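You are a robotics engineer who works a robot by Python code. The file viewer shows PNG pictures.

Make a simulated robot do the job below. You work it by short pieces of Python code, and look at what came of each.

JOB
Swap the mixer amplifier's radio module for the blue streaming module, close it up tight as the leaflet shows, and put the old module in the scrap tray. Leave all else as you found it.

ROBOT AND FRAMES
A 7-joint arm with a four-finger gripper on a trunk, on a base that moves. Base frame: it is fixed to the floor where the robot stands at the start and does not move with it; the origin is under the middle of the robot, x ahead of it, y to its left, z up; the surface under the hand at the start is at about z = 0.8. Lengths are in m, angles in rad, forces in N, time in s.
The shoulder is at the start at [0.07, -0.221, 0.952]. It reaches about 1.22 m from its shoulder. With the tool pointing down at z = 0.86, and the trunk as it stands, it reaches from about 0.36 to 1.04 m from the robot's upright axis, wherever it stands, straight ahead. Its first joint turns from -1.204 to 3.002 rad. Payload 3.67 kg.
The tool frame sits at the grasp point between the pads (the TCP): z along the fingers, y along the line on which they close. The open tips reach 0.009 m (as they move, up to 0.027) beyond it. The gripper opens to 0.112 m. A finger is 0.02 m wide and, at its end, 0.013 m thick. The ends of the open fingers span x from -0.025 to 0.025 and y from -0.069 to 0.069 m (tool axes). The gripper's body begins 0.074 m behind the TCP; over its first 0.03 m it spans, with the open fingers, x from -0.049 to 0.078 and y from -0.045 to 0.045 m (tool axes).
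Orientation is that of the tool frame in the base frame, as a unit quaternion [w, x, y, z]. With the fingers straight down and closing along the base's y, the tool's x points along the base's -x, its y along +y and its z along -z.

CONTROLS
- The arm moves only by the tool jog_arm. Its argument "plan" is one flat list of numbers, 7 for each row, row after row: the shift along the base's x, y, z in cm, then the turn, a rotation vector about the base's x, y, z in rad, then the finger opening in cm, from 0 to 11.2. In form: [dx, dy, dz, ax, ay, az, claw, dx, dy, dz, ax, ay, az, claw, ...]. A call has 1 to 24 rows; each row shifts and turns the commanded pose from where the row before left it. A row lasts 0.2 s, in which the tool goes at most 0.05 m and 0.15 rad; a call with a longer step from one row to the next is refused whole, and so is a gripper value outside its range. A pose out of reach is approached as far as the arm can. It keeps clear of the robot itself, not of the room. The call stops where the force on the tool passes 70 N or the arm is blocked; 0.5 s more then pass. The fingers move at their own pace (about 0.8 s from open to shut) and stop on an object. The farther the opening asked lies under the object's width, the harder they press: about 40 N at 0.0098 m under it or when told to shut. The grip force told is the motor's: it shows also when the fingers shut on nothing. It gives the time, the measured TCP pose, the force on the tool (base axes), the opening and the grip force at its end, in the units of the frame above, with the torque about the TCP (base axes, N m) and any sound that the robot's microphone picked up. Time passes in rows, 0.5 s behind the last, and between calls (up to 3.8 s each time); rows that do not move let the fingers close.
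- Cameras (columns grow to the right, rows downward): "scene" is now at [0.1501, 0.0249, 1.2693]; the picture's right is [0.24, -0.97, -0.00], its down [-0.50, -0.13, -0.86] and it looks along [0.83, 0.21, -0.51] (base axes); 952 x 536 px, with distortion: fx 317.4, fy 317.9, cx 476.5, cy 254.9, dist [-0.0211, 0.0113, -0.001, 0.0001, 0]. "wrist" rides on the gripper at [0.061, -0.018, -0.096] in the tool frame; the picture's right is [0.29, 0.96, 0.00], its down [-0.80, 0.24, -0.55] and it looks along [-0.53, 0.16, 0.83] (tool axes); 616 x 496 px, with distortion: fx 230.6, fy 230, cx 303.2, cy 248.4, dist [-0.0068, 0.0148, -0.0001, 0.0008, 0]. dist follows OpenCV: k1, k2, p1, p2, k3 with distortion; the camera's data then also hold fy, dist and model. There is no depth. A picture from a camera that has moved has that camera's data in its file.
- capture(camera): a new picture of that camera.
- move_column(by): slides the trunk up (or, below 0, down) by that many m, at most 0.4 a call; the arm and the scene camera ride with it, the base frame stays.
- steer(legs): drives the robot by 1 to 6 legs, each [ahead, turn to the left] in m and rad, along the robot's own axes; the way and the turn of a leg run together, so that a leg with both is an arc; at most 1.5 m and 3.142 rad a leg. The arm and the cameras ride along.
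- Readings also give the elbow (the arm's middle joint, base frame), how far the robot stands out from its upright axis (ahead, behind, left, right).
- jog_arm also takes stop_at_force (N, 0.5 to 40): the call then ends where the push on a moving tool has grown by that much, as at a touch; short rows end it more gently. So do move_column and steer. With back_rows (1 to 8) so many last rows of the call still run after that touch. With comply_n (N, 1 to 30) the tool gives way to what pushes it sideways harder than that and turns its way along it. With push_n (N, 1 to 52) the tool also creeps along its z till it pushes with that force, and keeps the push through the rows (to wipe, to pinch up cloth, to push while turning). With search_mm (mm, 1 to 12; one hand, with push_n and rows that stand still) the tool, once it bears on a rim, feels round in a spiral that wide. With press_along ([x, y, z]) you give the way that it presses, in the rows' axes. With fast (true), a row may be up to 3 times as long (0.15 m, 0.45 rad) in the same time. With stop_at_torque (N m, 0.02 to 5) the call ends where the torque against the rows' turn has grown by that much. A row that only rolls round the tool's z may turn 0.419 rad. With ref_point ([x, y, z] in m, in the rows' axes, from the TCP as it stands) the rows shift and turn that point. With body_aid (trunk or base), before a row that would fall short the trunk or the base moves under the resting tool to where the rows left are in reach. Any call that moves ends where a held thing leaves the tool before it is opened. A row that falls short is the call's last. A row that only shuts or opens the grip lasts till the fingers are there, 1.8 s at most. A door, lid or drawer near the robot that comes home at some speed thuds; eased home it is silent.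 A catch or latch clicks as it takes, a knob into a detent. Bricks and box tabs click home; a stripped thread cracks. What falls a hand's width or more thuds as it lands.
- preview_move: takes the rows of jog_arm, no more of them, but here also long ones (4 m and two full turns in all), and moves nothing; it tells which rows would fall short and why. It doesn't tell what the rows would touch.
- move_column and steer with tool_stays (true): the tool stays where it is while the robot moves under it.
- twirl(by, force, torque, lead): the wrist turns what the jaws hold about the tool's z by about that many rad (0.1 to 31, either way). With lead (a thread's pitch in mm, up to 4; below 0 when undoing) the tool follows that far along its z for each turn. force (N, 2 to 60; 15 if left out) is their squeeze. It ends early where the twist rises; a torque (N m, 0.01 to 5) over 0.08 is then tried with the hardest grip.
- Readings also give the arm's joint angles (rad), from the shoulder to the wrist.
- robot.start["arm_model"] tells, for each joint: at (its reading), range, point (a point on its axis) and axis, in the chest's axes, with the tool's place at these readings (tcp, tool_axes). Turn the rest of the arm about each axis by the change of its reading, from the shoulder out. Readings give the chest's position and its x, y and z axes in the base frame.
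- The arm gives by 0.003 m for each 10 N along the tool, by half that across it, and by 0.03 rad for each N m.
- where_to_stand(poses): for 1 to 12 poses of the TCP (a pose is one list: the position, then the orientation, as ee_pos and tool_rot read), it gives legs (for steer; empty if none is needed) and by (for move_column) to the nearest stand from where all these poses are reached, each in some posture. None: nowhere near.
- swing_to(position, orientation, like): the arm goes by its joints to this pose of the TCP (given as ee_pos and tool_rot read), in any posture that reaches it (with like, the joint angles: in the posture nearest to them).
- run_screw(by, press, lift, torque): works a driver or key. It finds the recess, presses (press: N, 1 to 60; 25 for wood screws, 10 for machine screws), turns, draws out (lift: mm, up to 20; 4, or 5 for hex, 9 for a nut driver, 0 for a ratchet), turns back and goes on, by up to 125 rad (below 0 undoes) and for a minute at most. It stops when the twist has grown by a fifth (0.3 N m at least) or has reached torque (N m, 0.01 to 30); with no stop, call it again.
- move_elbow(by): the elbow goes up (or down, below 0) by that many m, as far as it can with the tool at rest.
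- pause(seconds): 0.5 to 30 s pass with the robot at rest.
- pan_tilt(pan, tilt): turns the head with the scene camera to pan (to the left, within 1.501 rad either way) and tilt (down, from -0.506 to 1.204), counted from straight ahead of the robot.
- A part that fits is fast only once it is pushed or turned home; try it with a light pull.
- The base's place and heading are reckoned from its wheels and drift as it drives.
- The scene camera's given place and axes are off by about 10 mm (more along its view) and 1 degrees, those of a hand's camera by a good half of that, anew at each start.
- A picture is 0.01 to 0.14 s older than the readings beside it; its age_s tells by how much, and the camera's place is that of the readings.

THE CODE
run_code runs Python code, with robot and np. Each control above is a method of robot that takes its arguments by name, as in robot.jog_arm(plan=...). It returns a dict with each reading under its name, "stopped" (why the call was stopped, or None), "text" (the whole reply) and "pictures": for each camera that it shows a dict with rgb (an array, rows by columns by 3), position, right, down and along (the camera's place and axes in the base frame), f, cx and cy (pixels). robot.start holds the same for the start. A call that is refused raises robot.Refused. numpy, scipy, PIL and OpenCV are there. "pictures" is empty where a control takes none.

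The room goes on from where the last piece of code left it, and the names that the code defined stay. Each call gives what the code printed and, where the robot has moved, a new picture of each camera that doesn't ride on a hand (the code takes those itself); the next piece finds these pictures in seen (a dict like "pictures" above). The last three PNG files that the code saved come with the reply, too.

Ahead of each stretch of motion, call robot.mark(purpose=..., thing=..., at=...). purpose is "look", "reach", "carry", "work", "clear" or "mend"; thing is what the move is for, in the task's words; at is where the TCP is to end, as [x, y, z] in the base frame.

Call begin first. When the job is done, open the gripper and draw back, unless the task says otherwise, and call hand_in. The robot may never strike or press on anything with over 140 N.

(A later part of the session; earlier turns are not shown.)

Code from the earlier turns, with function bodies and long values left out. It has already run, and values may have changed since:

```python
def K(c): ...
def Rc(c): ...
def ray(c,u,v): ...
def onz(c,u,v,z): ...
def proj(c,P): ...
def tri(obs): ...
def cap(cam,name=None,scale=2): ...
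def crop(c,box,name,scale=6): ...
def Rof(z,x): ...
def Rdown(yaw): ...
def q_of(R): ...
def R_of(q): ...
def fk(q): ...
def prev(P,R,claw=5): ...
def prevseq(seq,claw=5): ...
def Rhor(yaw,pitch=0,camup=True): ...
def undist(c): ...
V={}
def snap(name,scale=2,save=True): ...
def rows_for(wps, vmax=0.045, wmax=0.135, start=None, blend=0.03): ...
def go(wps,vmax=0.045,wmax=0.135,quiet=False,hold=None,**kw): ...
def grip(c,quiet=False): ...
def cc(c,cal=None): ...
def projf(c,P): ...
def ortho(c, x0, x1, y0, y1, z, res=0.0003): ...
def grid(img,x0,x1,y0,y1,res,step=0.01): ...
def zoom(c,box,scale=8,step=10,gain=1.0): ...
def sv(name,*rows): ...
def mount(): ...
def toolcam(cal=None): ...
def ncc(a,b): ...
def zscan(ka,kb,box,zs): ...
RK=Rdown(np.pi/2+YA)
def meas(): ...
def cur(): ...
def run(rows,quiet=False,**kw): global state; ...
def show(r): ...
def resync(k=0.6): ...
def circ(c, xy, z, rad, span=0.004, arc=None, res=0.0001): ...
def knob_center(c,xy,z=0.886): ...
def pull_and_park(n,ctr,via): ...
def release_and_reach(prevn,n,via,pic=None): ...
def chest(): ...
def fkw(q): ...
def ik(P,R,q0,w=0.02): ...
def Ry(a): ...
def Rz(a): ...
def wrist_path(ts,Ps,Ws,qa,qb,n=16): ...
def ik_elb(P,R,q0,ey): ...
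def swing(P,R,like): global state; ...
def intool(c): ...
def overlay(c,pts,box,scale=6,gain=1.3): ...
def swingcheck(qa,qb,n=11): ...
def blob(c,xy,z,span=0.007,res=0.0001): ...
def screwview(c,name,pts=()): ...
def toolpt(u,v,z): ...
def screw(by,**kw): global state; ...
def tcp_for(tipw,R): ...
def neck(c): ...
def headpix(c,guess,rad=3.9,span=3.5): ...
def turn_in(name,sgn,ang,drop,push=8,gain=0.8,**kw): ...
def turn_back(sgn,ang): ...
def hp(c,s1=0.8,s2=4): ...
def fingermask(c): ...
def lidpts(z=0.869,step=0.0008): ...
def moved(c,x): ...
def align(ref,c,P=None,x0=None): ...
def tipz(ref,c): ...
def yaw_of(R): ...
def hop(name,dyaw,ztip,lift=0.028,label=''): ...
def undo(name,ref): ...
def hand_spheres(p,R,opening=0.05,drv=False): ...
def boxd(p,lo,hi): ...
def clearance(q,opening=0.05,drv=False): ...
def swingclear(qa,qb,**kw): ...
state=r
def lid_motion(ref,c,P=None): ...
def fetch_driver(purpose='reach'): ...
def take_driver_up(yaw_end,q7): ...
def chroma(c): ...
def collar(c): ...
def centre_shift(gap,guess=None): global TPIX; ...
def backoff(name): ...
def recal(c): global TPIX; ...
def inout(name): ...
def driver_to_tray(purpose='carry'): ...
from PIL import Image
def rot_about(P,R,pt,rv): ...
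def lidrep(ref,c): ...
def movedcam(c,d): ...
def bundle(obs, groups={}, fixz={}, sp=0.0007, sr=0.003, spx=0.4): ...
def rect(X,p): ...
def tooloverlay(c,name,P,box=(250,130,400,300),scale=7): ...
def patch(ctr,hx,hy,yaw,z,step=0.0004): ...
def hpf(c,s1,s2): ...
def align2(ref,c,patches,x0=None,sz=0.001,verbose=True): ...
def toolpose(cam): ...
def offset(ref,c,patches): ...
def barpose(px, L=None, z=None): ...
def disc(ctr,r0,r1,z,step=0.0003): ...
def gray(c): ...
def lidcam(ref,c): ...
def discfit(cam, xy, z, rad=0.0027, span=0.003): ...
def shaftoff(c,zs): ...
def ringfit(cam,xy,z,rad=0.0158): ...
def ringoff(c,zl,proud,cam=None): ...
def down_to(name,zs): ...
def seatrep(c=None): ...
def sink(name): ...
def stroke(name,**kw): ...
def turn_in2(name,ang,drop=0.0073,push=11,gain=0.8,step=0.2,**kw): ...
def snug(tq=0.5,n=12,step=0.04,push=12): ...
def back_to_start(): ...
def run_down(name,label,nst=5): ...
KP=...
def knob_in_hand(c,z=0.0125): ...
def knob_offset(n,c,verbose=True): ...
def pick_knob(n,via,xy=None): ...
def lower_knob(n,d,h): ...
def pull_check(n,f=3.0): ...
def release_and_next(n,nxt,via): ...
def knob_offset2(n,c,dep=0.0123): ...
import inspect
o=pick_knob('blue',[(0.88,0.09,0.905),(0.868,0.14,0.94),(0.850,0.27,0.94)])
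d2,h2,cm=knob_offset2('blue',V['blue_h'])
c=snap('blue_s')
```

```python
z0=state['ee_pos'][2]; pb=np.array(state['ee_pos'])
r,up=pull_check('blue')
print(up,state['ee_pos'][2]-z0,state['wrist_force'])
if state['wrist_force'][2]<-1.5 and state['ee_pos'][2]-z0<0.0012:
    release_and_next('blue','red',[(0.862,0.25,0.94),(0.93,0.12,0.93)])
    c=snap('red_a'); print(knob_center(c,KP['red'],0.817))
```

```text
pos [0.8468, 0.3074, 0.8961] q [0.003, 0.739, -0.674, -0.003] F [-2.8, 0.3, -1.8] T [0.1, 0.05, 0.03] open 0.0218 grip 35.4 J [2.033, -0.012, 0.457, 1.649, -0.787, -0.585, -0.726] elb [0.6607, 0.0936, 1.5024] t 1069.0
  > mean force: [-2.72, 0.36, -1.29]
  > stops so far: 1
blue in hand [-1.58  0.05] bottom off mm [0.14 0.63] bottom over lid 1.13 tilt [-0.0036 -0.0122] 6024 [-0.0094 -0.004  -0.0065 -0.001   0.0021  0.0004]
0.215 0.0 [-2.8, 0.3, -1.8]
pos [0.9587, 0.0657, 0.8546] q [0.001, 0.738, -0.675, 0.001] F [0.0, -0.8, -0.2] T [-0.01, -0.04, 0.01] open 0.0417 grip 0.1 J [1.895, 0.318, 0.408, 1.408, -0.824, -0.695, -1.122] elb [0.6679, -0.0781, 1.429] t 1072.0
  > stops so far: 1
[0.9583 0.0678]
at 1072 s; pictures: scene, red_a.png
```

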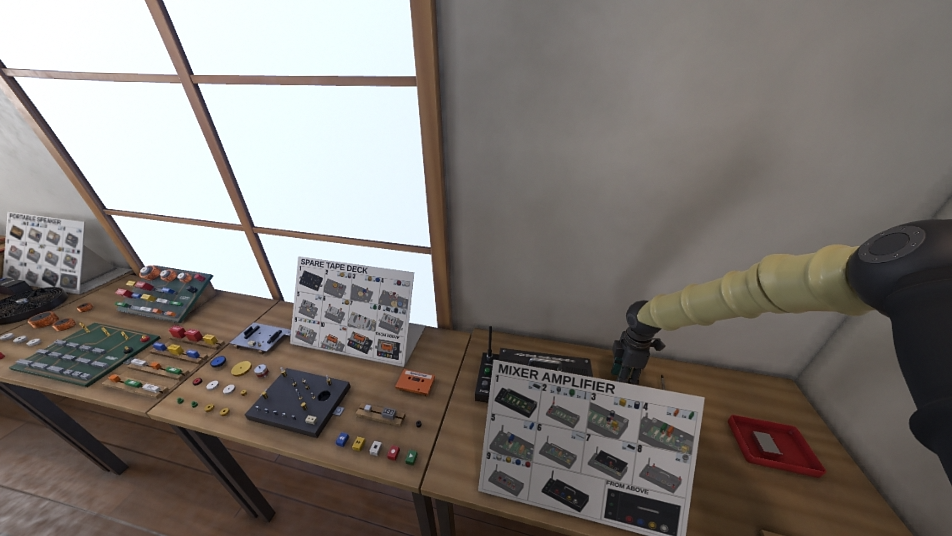

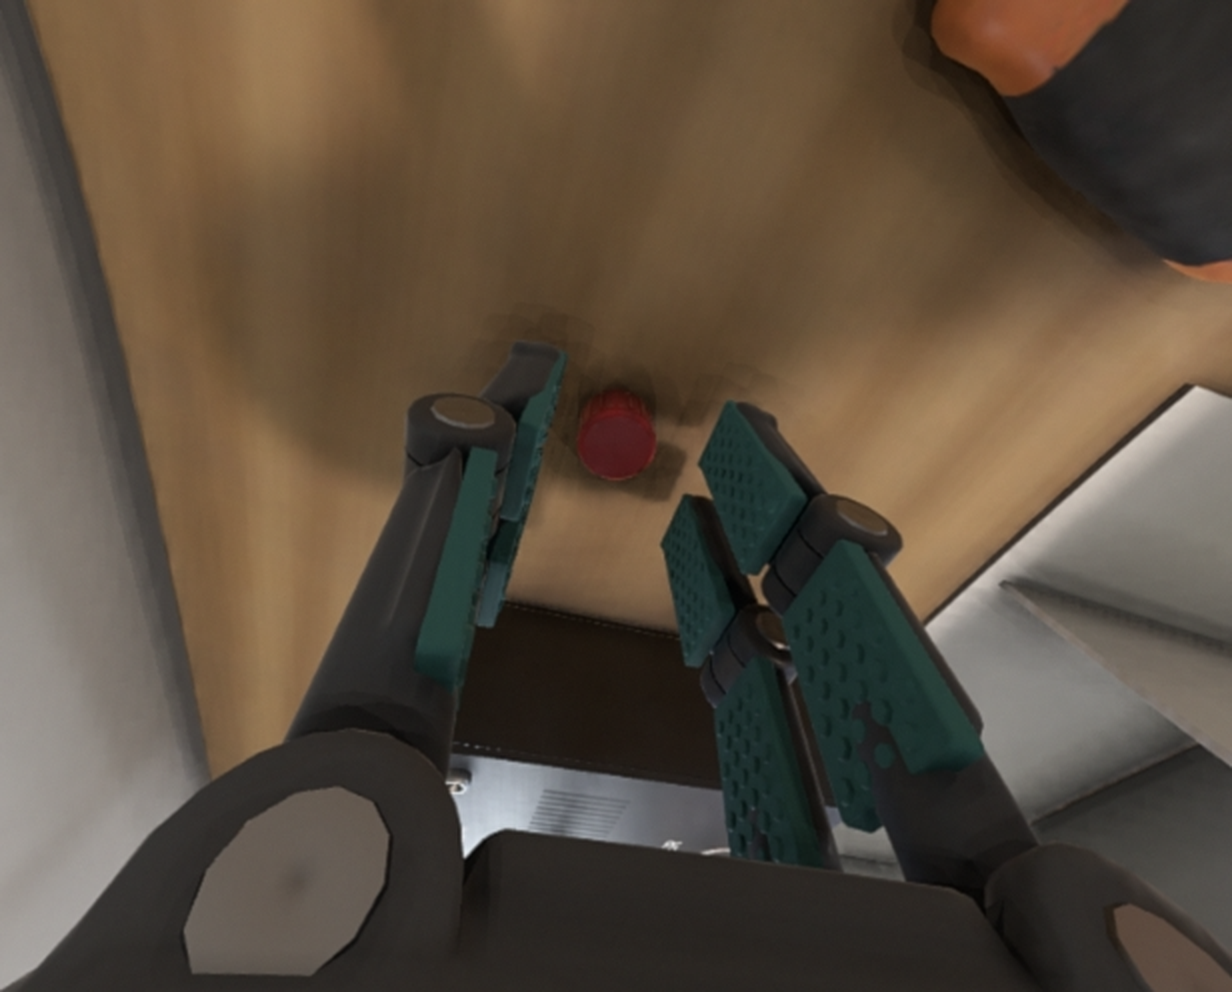

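```python
o=pick_knob('red',[(0.94,0.09,0.905),(0.90,0.15,0.94),(0.852,0.27,0.942),(0.844,0.335,0.94)])
print(o)
c=V['red_h']; kh=knob_in_hand(c,0.0123); pn,Rn=meas(); print('by readings',(pn+Rn@np.r_[kh,0.0283]).round(4))
for nm in ['blue_s','yellow_p','white_p']:
    cq=V[nm]; kh=knob_in_hand(cq,0.0123); q=np.array(cq['q'],float); print(nm,(cq['p']+R_of(q/np.linalg.norm(q))@np.r_[kh,0.0283]).round(4))
```

```text
pos [0.9582, 0.0686, 0.8285] q [0.001, 0.738, -0.675, -0.001] F [-0.7, 0.5, -1.0] T [-0.01, 0.01, 0.0] open 0.022 grip 35.9 J [1.855, 0.305, 0.407, 1.384, -0.824, -0.672, -1.122] elb [0.6726, -0.0697, 1.4135] t 1073.8
  > mean force: [0.29, -0.32, -0.07]
  > stops so far: 1
pos [0.8433, 0.3603, 0.914] q [0.001, 0.739, -0.674, -0.002] F [1.3, -0.3, 0.5] T [0.0, -0.01, -0.02] open 0.022 grip 36.1 J [2.051, -0.079, 0.497, 1.618, -0.744, -0.614, -0.695] elb [0.6562, 0.1302, 1.5115] t 1076.3
  > stops so far: 1
red in hand [1.2 0. ] ref [ 2.48 -1.1 ] bottom off mm [1.48 0.8 ] height over seat 14.13 tilt [-0.0065  0.0033] 13690 [ 0.0011  0.0027 -0.011   0.0001 -0.0004 -0.0004]
(array([-0.0015, -0.0008]), np.float64(0.014125422764332152))
by readings [0.8434 0.359  0.8857]
blue_s [0.8463 0.309  0.8678]
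yellow_p [0.8512 0.257  0.8693]
white_p [0.8572 0.2046 0.8685]
at 1076 s; pictures: scene, red_h.png
```

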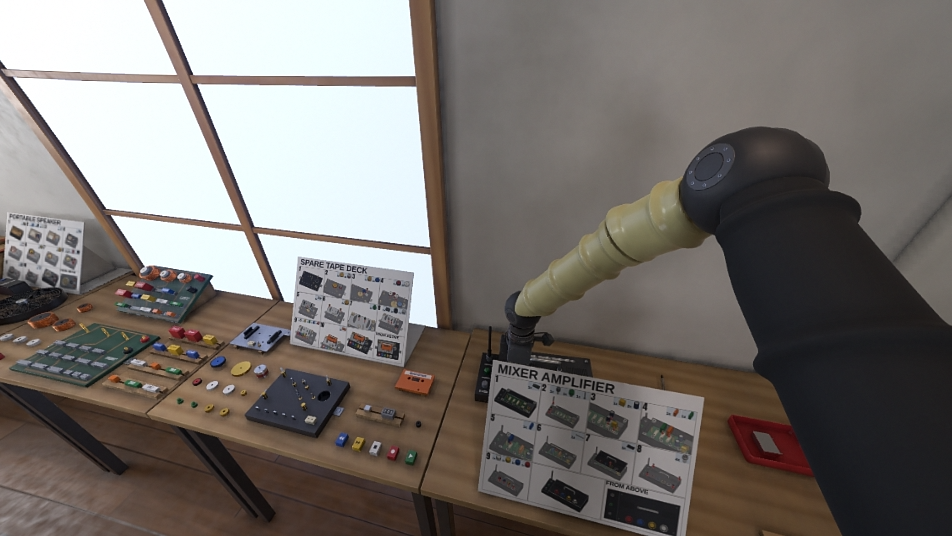

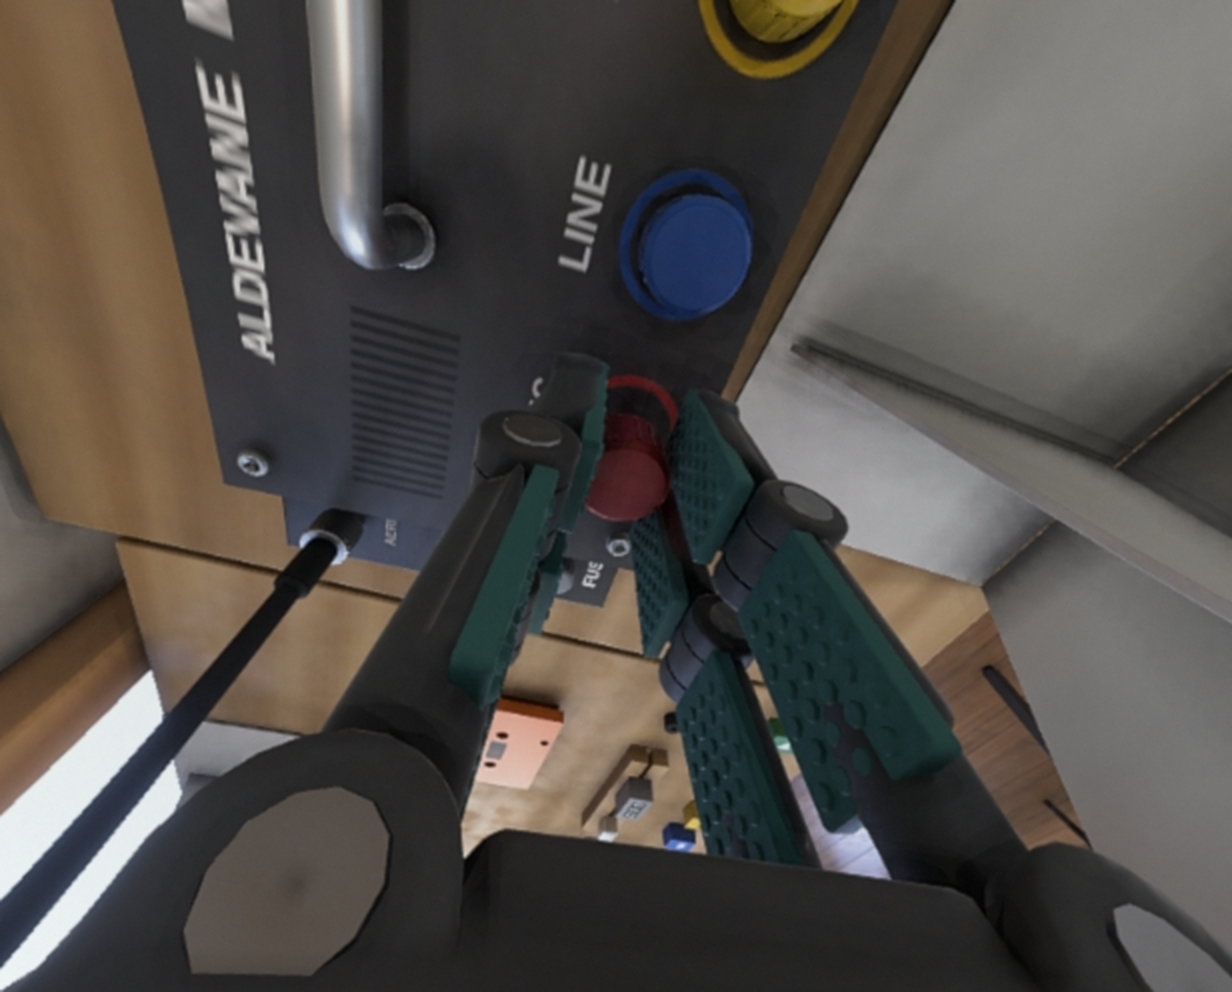

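```python
r,c=lower_knob('red',np.array([-0.0016,0.0016]),0.0185)
print(knob_offset('red',c))
```

```text
pos [0.8418, 0.3617, 0.9084] q [0.002, 0.738, -0.675, -0.001] F [-1.6, -0.1, -0.8] T [-0.03, 0.01, 0.02] open 0.022 grip 36.2 J [2.042, -0.086, 0.492, 1.614, -0.745, -0.609, -0.693] elb [0.6585, 0.1333, 1.5116] t 1078.1
  > stops so far: 1
  > stopped in row 7: the force on the tool changed by as much as was asked; the commanded pose now lies on the row's line, as far along as the tool got
red in hand [ 1.19 -0.16] ref [ 2.48 -1.1 ] bottom off mm [0.17 1.56] height over seat 8.79 tilt [-0.0067  0.0009] 13839 [ 0.0019  0.001  -0.0105 -0.0011 -0.0009  0.0003]
(array([-0.0002, -0.0016]), np.float64(0.008793359034117043))
at 1078 s; pictures: scene, red_t.png
```

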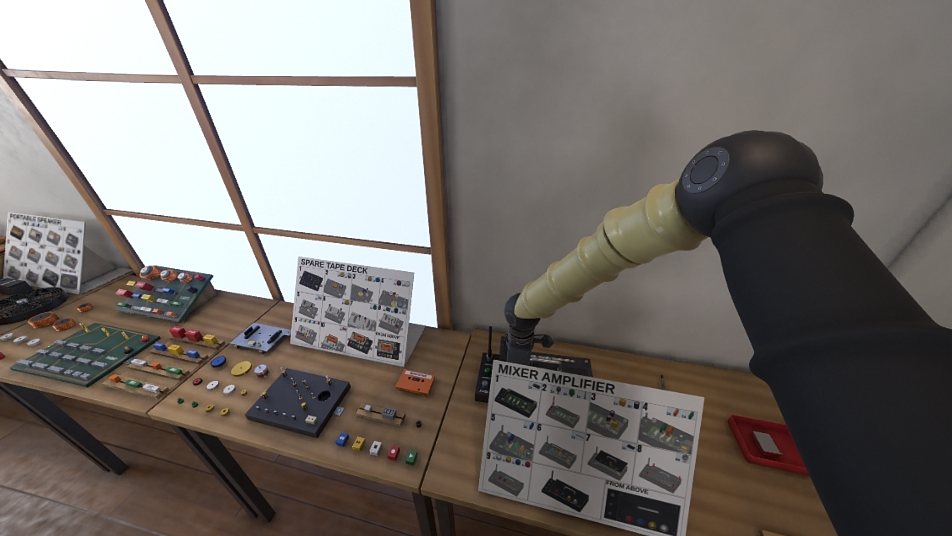

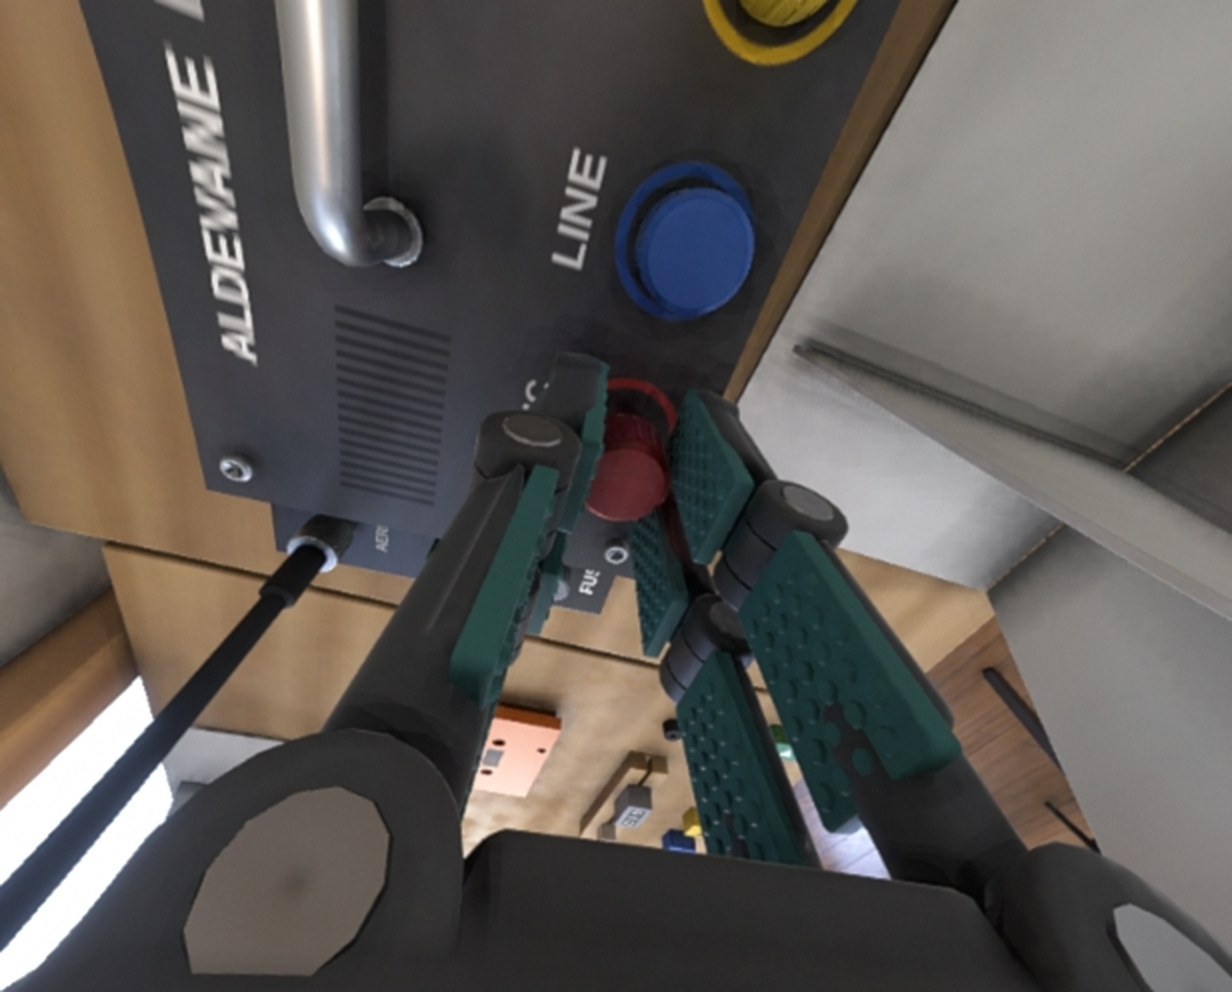

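```python
r=run([[0]*6+[1.2]]*4,push_n=20,search_mm=2)
c=snap('red_s'); print(knob_offset('red',c))
```

```text
pos [0.8417, 0.361, 0.898] q [0.001, 0.739, -0.674, 0.004] F [-3.4, -1.2, 1.9] T [-0.16, 0.01, -0.03] open 0.022 grip 35.6 J [2.032, -0.099, 0.476, 1.611, -0.749, -0.59, -0.682] elb [0.6555, 0.14, 1.5012] t 1081.3
  > mean force: [-1.42, -2.24, 6.23]
  > the tool went since the first touch: [-0.0003, -0.0005, -0.0011]
  > heard: snap
  > stops so far: 1
  > stopped in row 4: it sank and bears again, or is held from two sides; the commanded pose is now the measured one
red in hand [ 0.72 -0.08] ref [ 2.48 -1.1 ] bottom off mm [-0.14  1.5 ] height over seat -2.22 tilt [ 0.0012 -0.0052] 13766 [ 0.0004  0.0039 -0.0111 -0.0015 -0.0006  0.0004]
(array([ 0.0001, -0.0015]), np.float64(-0.0022166178695285366))
at 1081 s; pictures: scene, red_s.png
```

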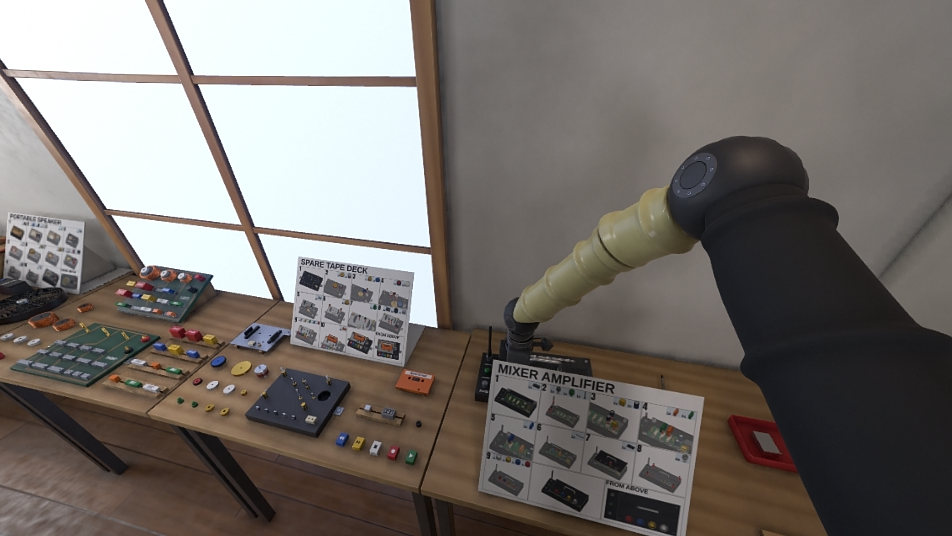

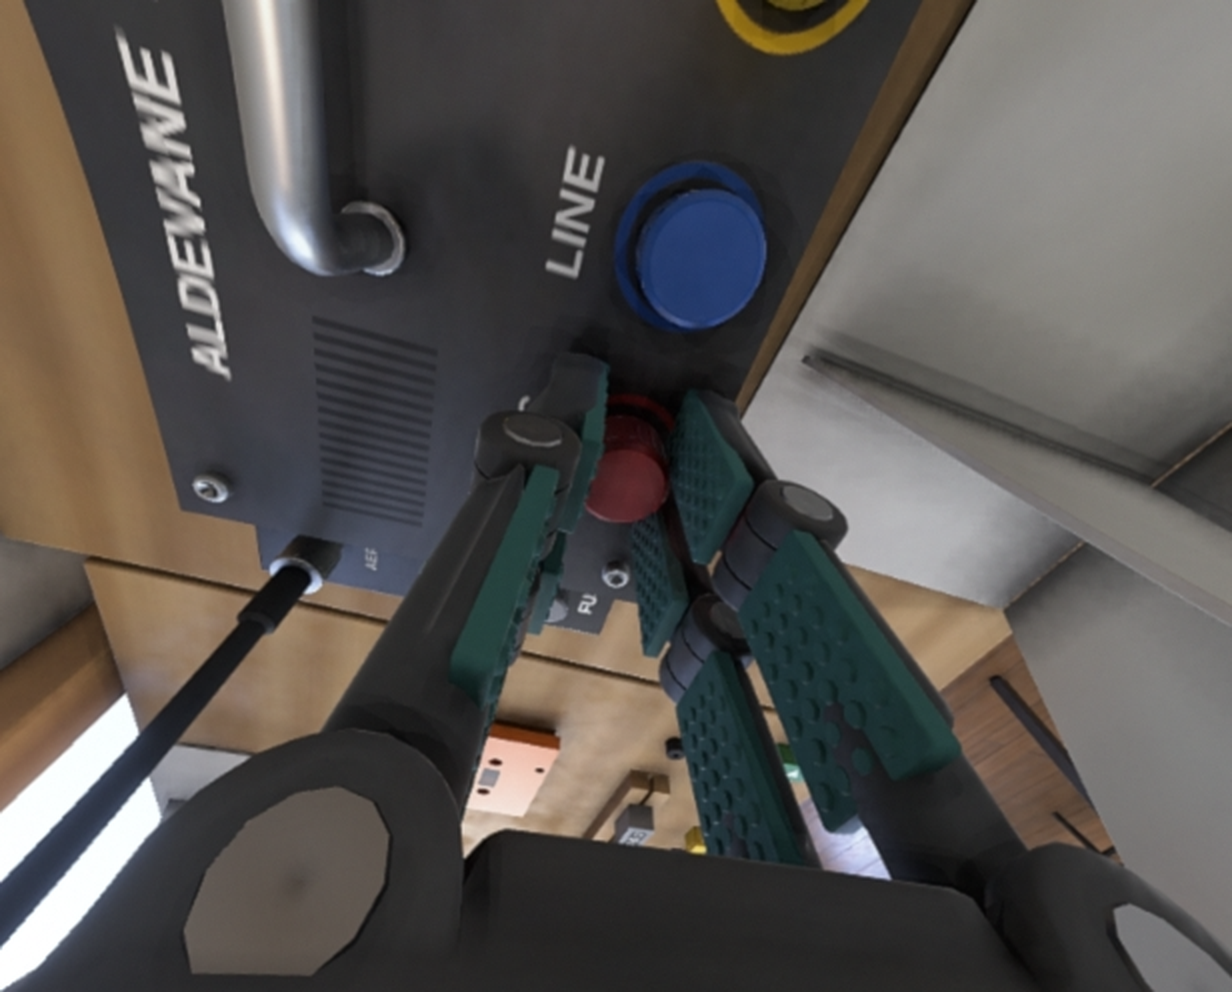

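```python
z0=state['ee_pos'][2]
r,up=pull_check('red',f=3.5)
print(up,state['ee_pos'][2]-z0,state['wrist_force']); print(knob_offset('red',V['red_p']))
if state['wrist_force'][2]<-1.0 and state['ee_pos'][2]-z0<0.0012:
    release_and_next('red',None,[])
    robot.mark(purpose='clear',thing='mixer amplifier',at=[0.90,0.25,1.04])
    P0,R0=cur()
    r=go([(P0+np.array([0,0,0.035]),RK,3.8),(np.array([0.87,0.31,0.99]),RK,7.0),(np.array([0.90,0.25,1.04]),RK,11.0)])
    c=snap('final')
```

```text
pos [0.8417, 0.361, 0.898] q [0.0, 0.739, -0.674, 0.002] F [-4.0, -1.5, -1.0] T [-0.11, -0.11, 0.06] open 0.022 grip 35.2 J [2.033, -0.099, 0.476, 1.613, -0.75, -0.586, -0.682] elb [0.6553, 0.1363, 1.5039] t 1082.4
  > mean force: [-3.98, -1.03, -1.32]
  > stops so far: 1
0.18199999999999997 0.0 [-4.0, -1.5, -1.0]
red in hand [ 0.68 -0.06] ref [ 2.48 -1.1 ] bottom off mm [-0.11  1.55] height over seat -2.25 tilt [ 0.0037 -0.0039] 13753 [ 0.0006  0.0031 -0.0113 -0.0017 -0.0006  0.0004]
(array([ 0.0001, -0.0016]), np.float64(-0.002251269053470617))
at 1082 s; pictures: scene
```

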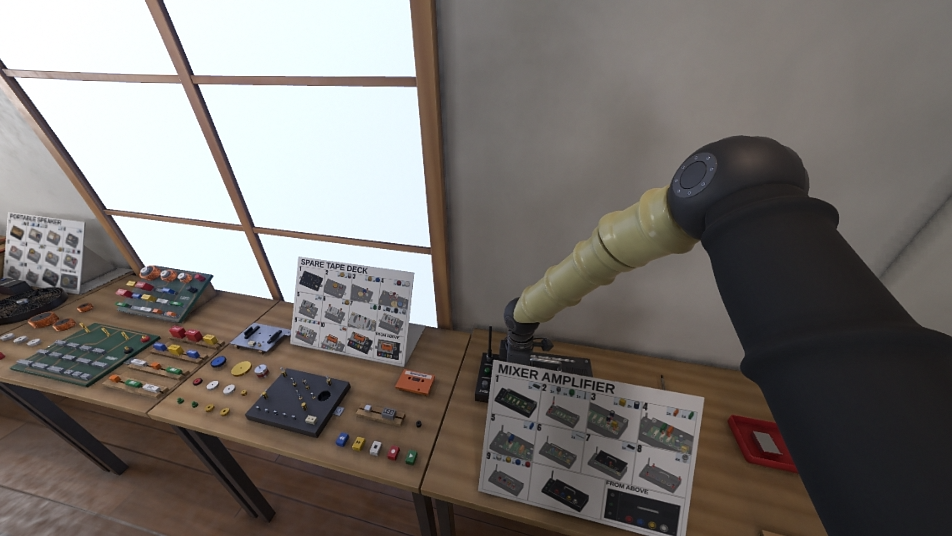

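```python
release_and_next('red',None,[])
robot.mark(purpose='clear',thing='mixer amplifier',at=[0.90,0.25,1.04])
P0,R0=cur()
r=go([(P0+np.array([0,0,0.035]),RK,3.8),(np.array([0.87,0.31,0.99]),RK,7.0),(np.array([0.90,0.25,1.04]),RK,11.0)])
c=snap('final')
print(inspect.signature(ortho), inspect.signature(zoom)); print([k for k in V])
```

```text
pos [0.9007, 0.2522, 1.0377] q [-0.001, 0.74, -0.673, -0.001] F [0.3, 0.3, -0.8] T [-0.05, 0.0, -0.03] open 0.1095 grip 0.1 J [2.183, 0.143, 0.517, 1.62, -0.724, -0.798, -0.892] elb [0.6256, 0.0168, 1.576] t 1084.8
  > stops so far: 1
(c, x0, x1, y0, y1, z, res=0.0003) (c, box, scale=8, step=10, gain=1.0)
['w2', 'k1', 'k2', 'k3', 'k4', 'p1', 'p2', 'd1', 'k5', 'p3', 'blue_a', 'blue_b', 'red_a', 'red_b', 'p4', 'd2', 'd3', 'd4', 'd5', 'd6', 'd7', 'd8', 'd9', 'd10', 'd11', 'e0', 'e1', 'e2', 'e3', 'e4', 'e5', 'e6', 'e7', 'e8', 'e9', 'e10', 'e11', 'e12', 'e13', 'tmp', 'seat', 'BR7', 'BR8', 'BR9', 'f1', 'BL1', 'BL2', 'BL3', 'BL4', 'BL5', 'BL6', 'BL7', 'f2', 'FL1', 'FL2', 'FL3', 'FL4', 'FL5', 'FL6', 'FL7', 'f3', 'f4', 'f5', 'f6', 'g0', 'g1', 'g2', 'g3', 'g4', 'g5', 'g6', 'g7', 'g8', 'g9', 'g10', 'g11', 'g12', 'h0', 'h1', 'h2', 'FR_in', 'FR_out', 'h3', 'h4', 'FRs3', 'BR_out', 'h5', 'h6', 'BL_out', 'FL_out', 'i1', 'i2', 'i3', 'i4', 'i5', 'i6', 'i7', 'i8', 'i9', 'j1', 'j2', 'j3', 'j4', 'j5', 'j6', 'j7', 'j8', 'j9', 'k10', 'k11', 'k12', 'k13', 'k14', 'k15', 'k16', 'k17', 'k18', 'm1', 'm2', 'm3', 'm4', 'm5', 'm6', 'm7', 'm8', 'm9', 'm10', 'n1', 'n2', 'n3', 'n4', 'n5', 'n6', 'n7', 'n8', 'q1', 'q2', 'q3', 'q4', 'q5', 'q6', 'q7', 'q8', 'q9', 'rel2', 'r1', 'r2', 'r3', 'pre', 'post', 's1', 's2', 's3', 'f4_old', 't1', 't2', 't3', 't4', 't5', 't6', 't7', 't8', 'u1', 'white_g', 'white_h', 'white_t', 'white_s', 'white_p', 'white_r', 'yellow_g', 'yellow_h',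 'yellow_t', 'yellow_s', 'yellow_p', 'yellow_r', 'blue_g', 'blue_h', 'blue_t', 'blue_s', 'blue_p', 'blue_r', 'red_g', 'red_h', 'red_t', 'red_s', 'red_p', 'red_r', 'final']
at 1085 s; pictures: scene, final.png
```

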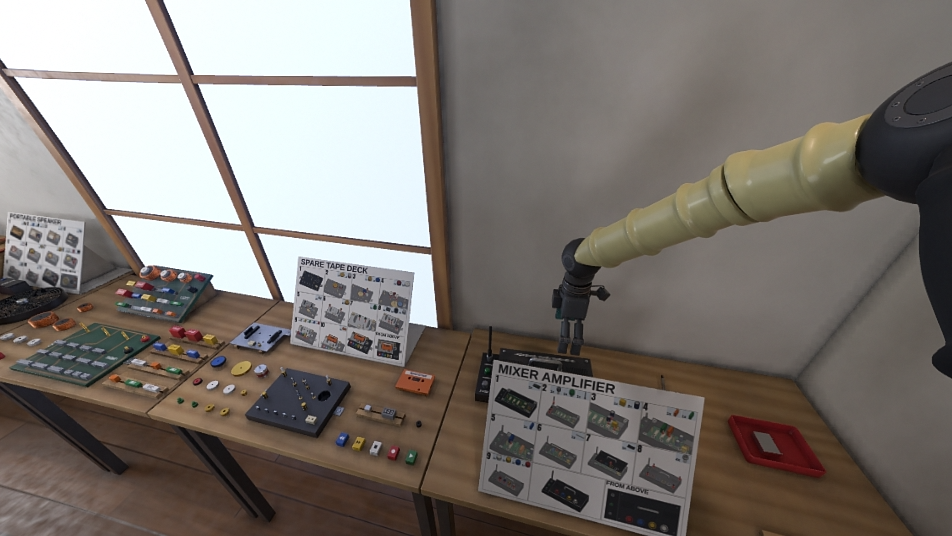

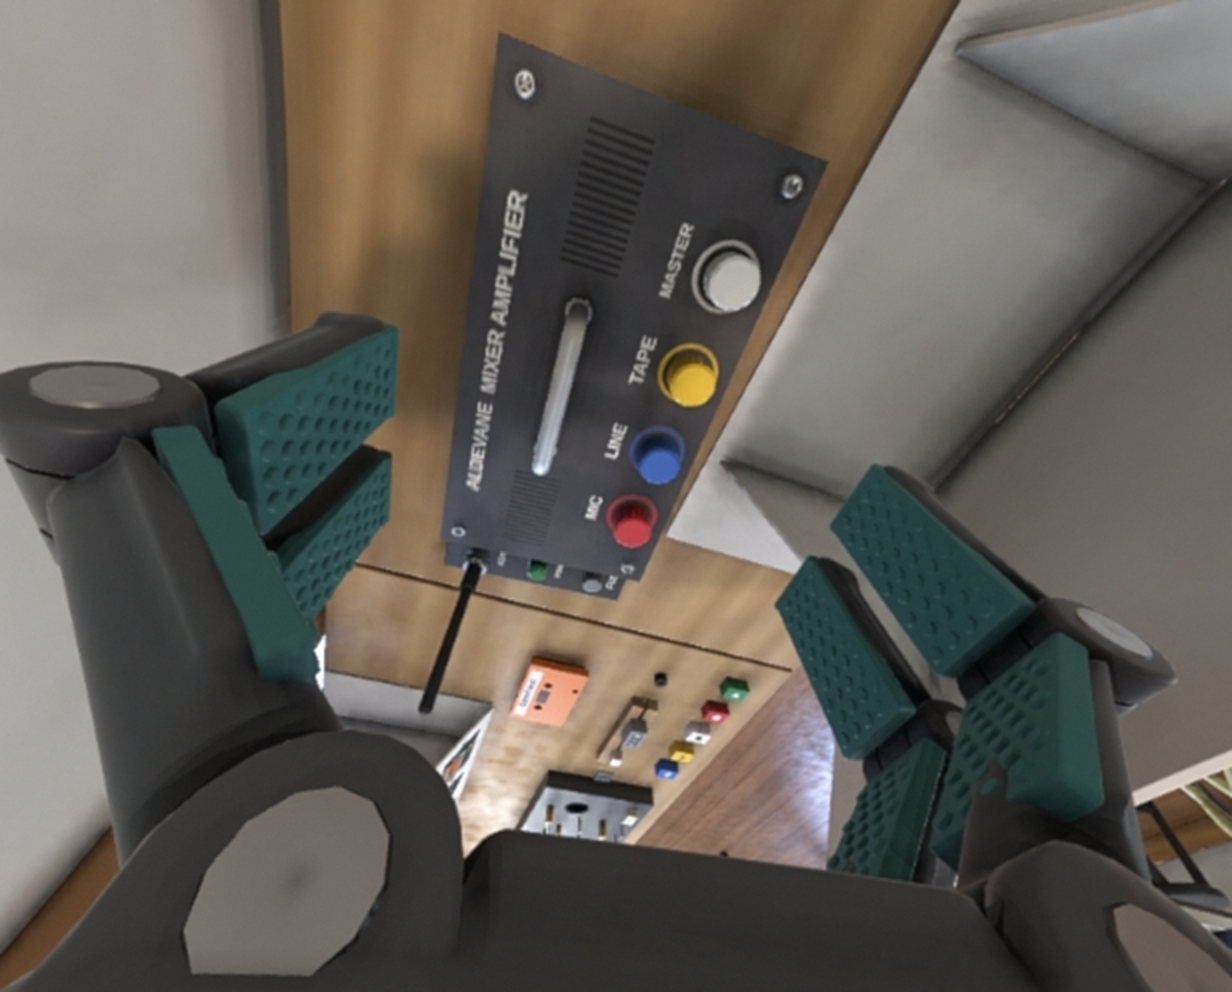

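```python
rr=robot.capture(camera='scene'); s=rr['pictures']['scene']['rgb']
im=Image.fromarray(s).crop((465,320,845,536)); im.resize((im.width*4,im.height*4),Image.LANCZOS).save('fin_scene.png')
Image.fromarray(robot.start['pictures']['scene']['rgb']).save('start_scene.png')
a=Image.fromarray(V['k2']['rgb']); b=Image.fromarray(V['k1']['rgb'])
w=Image.new('RGB',(a.width*2,a.height)); w.paste(b,(0,0)); w.paste(a,(a.width,0)); w.resize((int(w.width*1.4),int(w.height*1.4)),Image.LANCZOS).save('early.png')
import glob; print([f for f in glob.glob('*.png') if 'leaf' in f.lower() or f.startswith('L')])
```

```text
['leaf.png']
at 1085 s; pictures: fin_scene.png, start_scene.png, early.png
```

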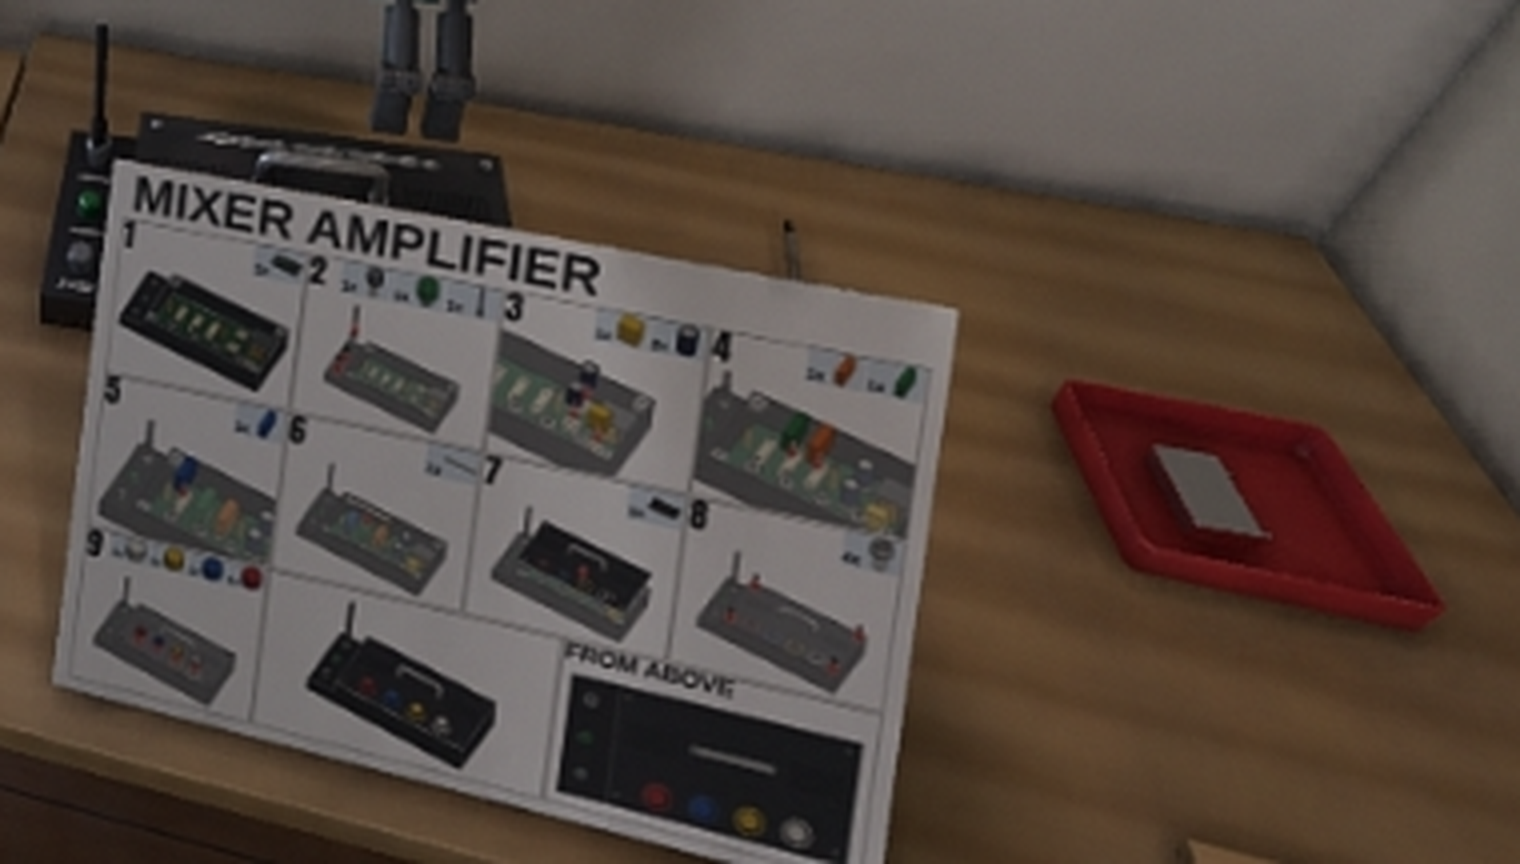

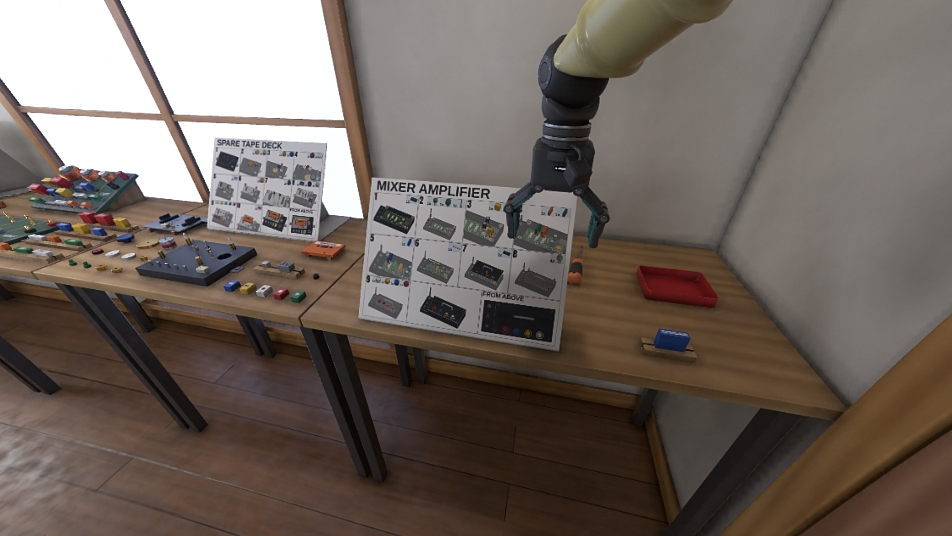

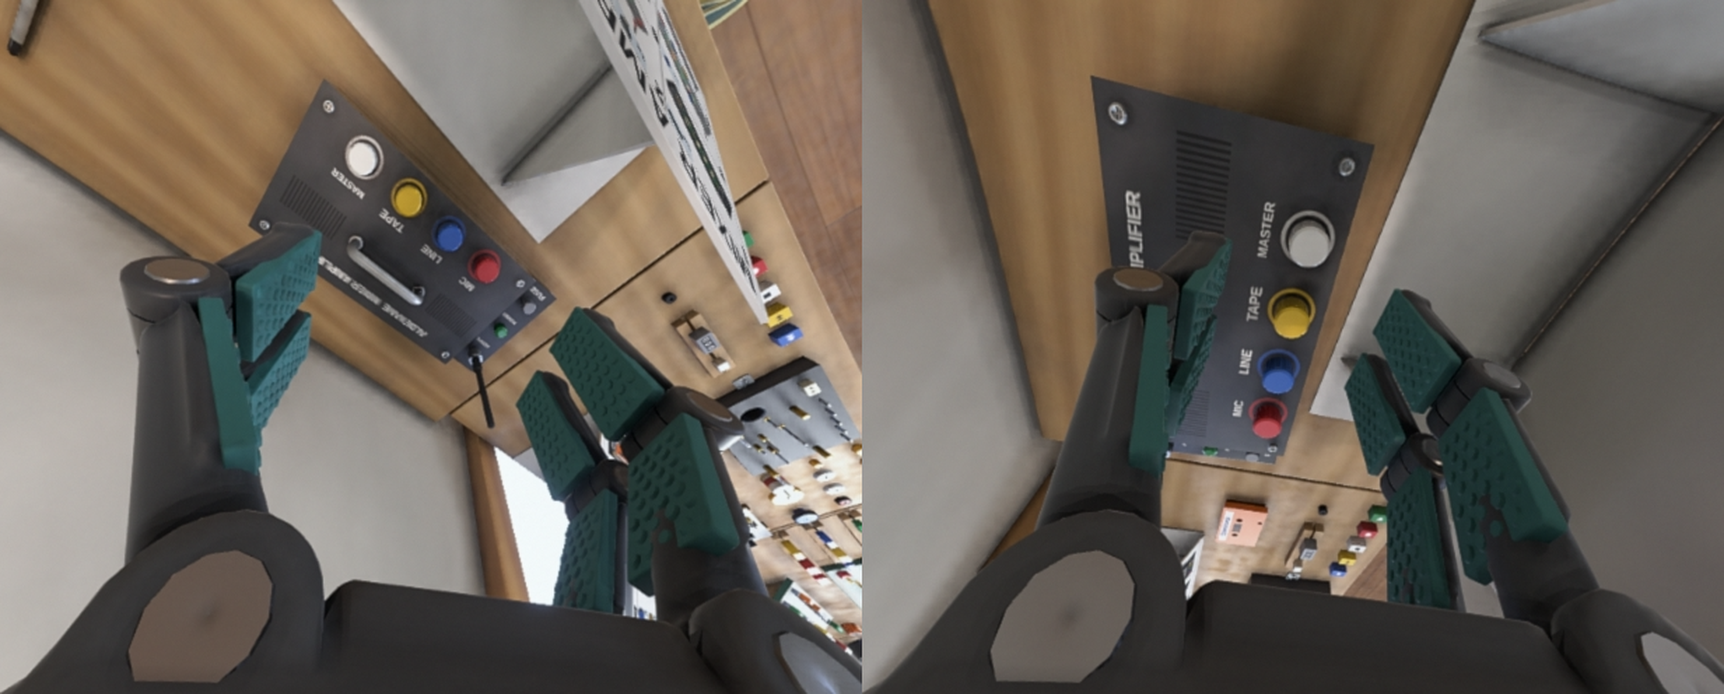

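Request:
hand_in()

```text
Handed in.
```

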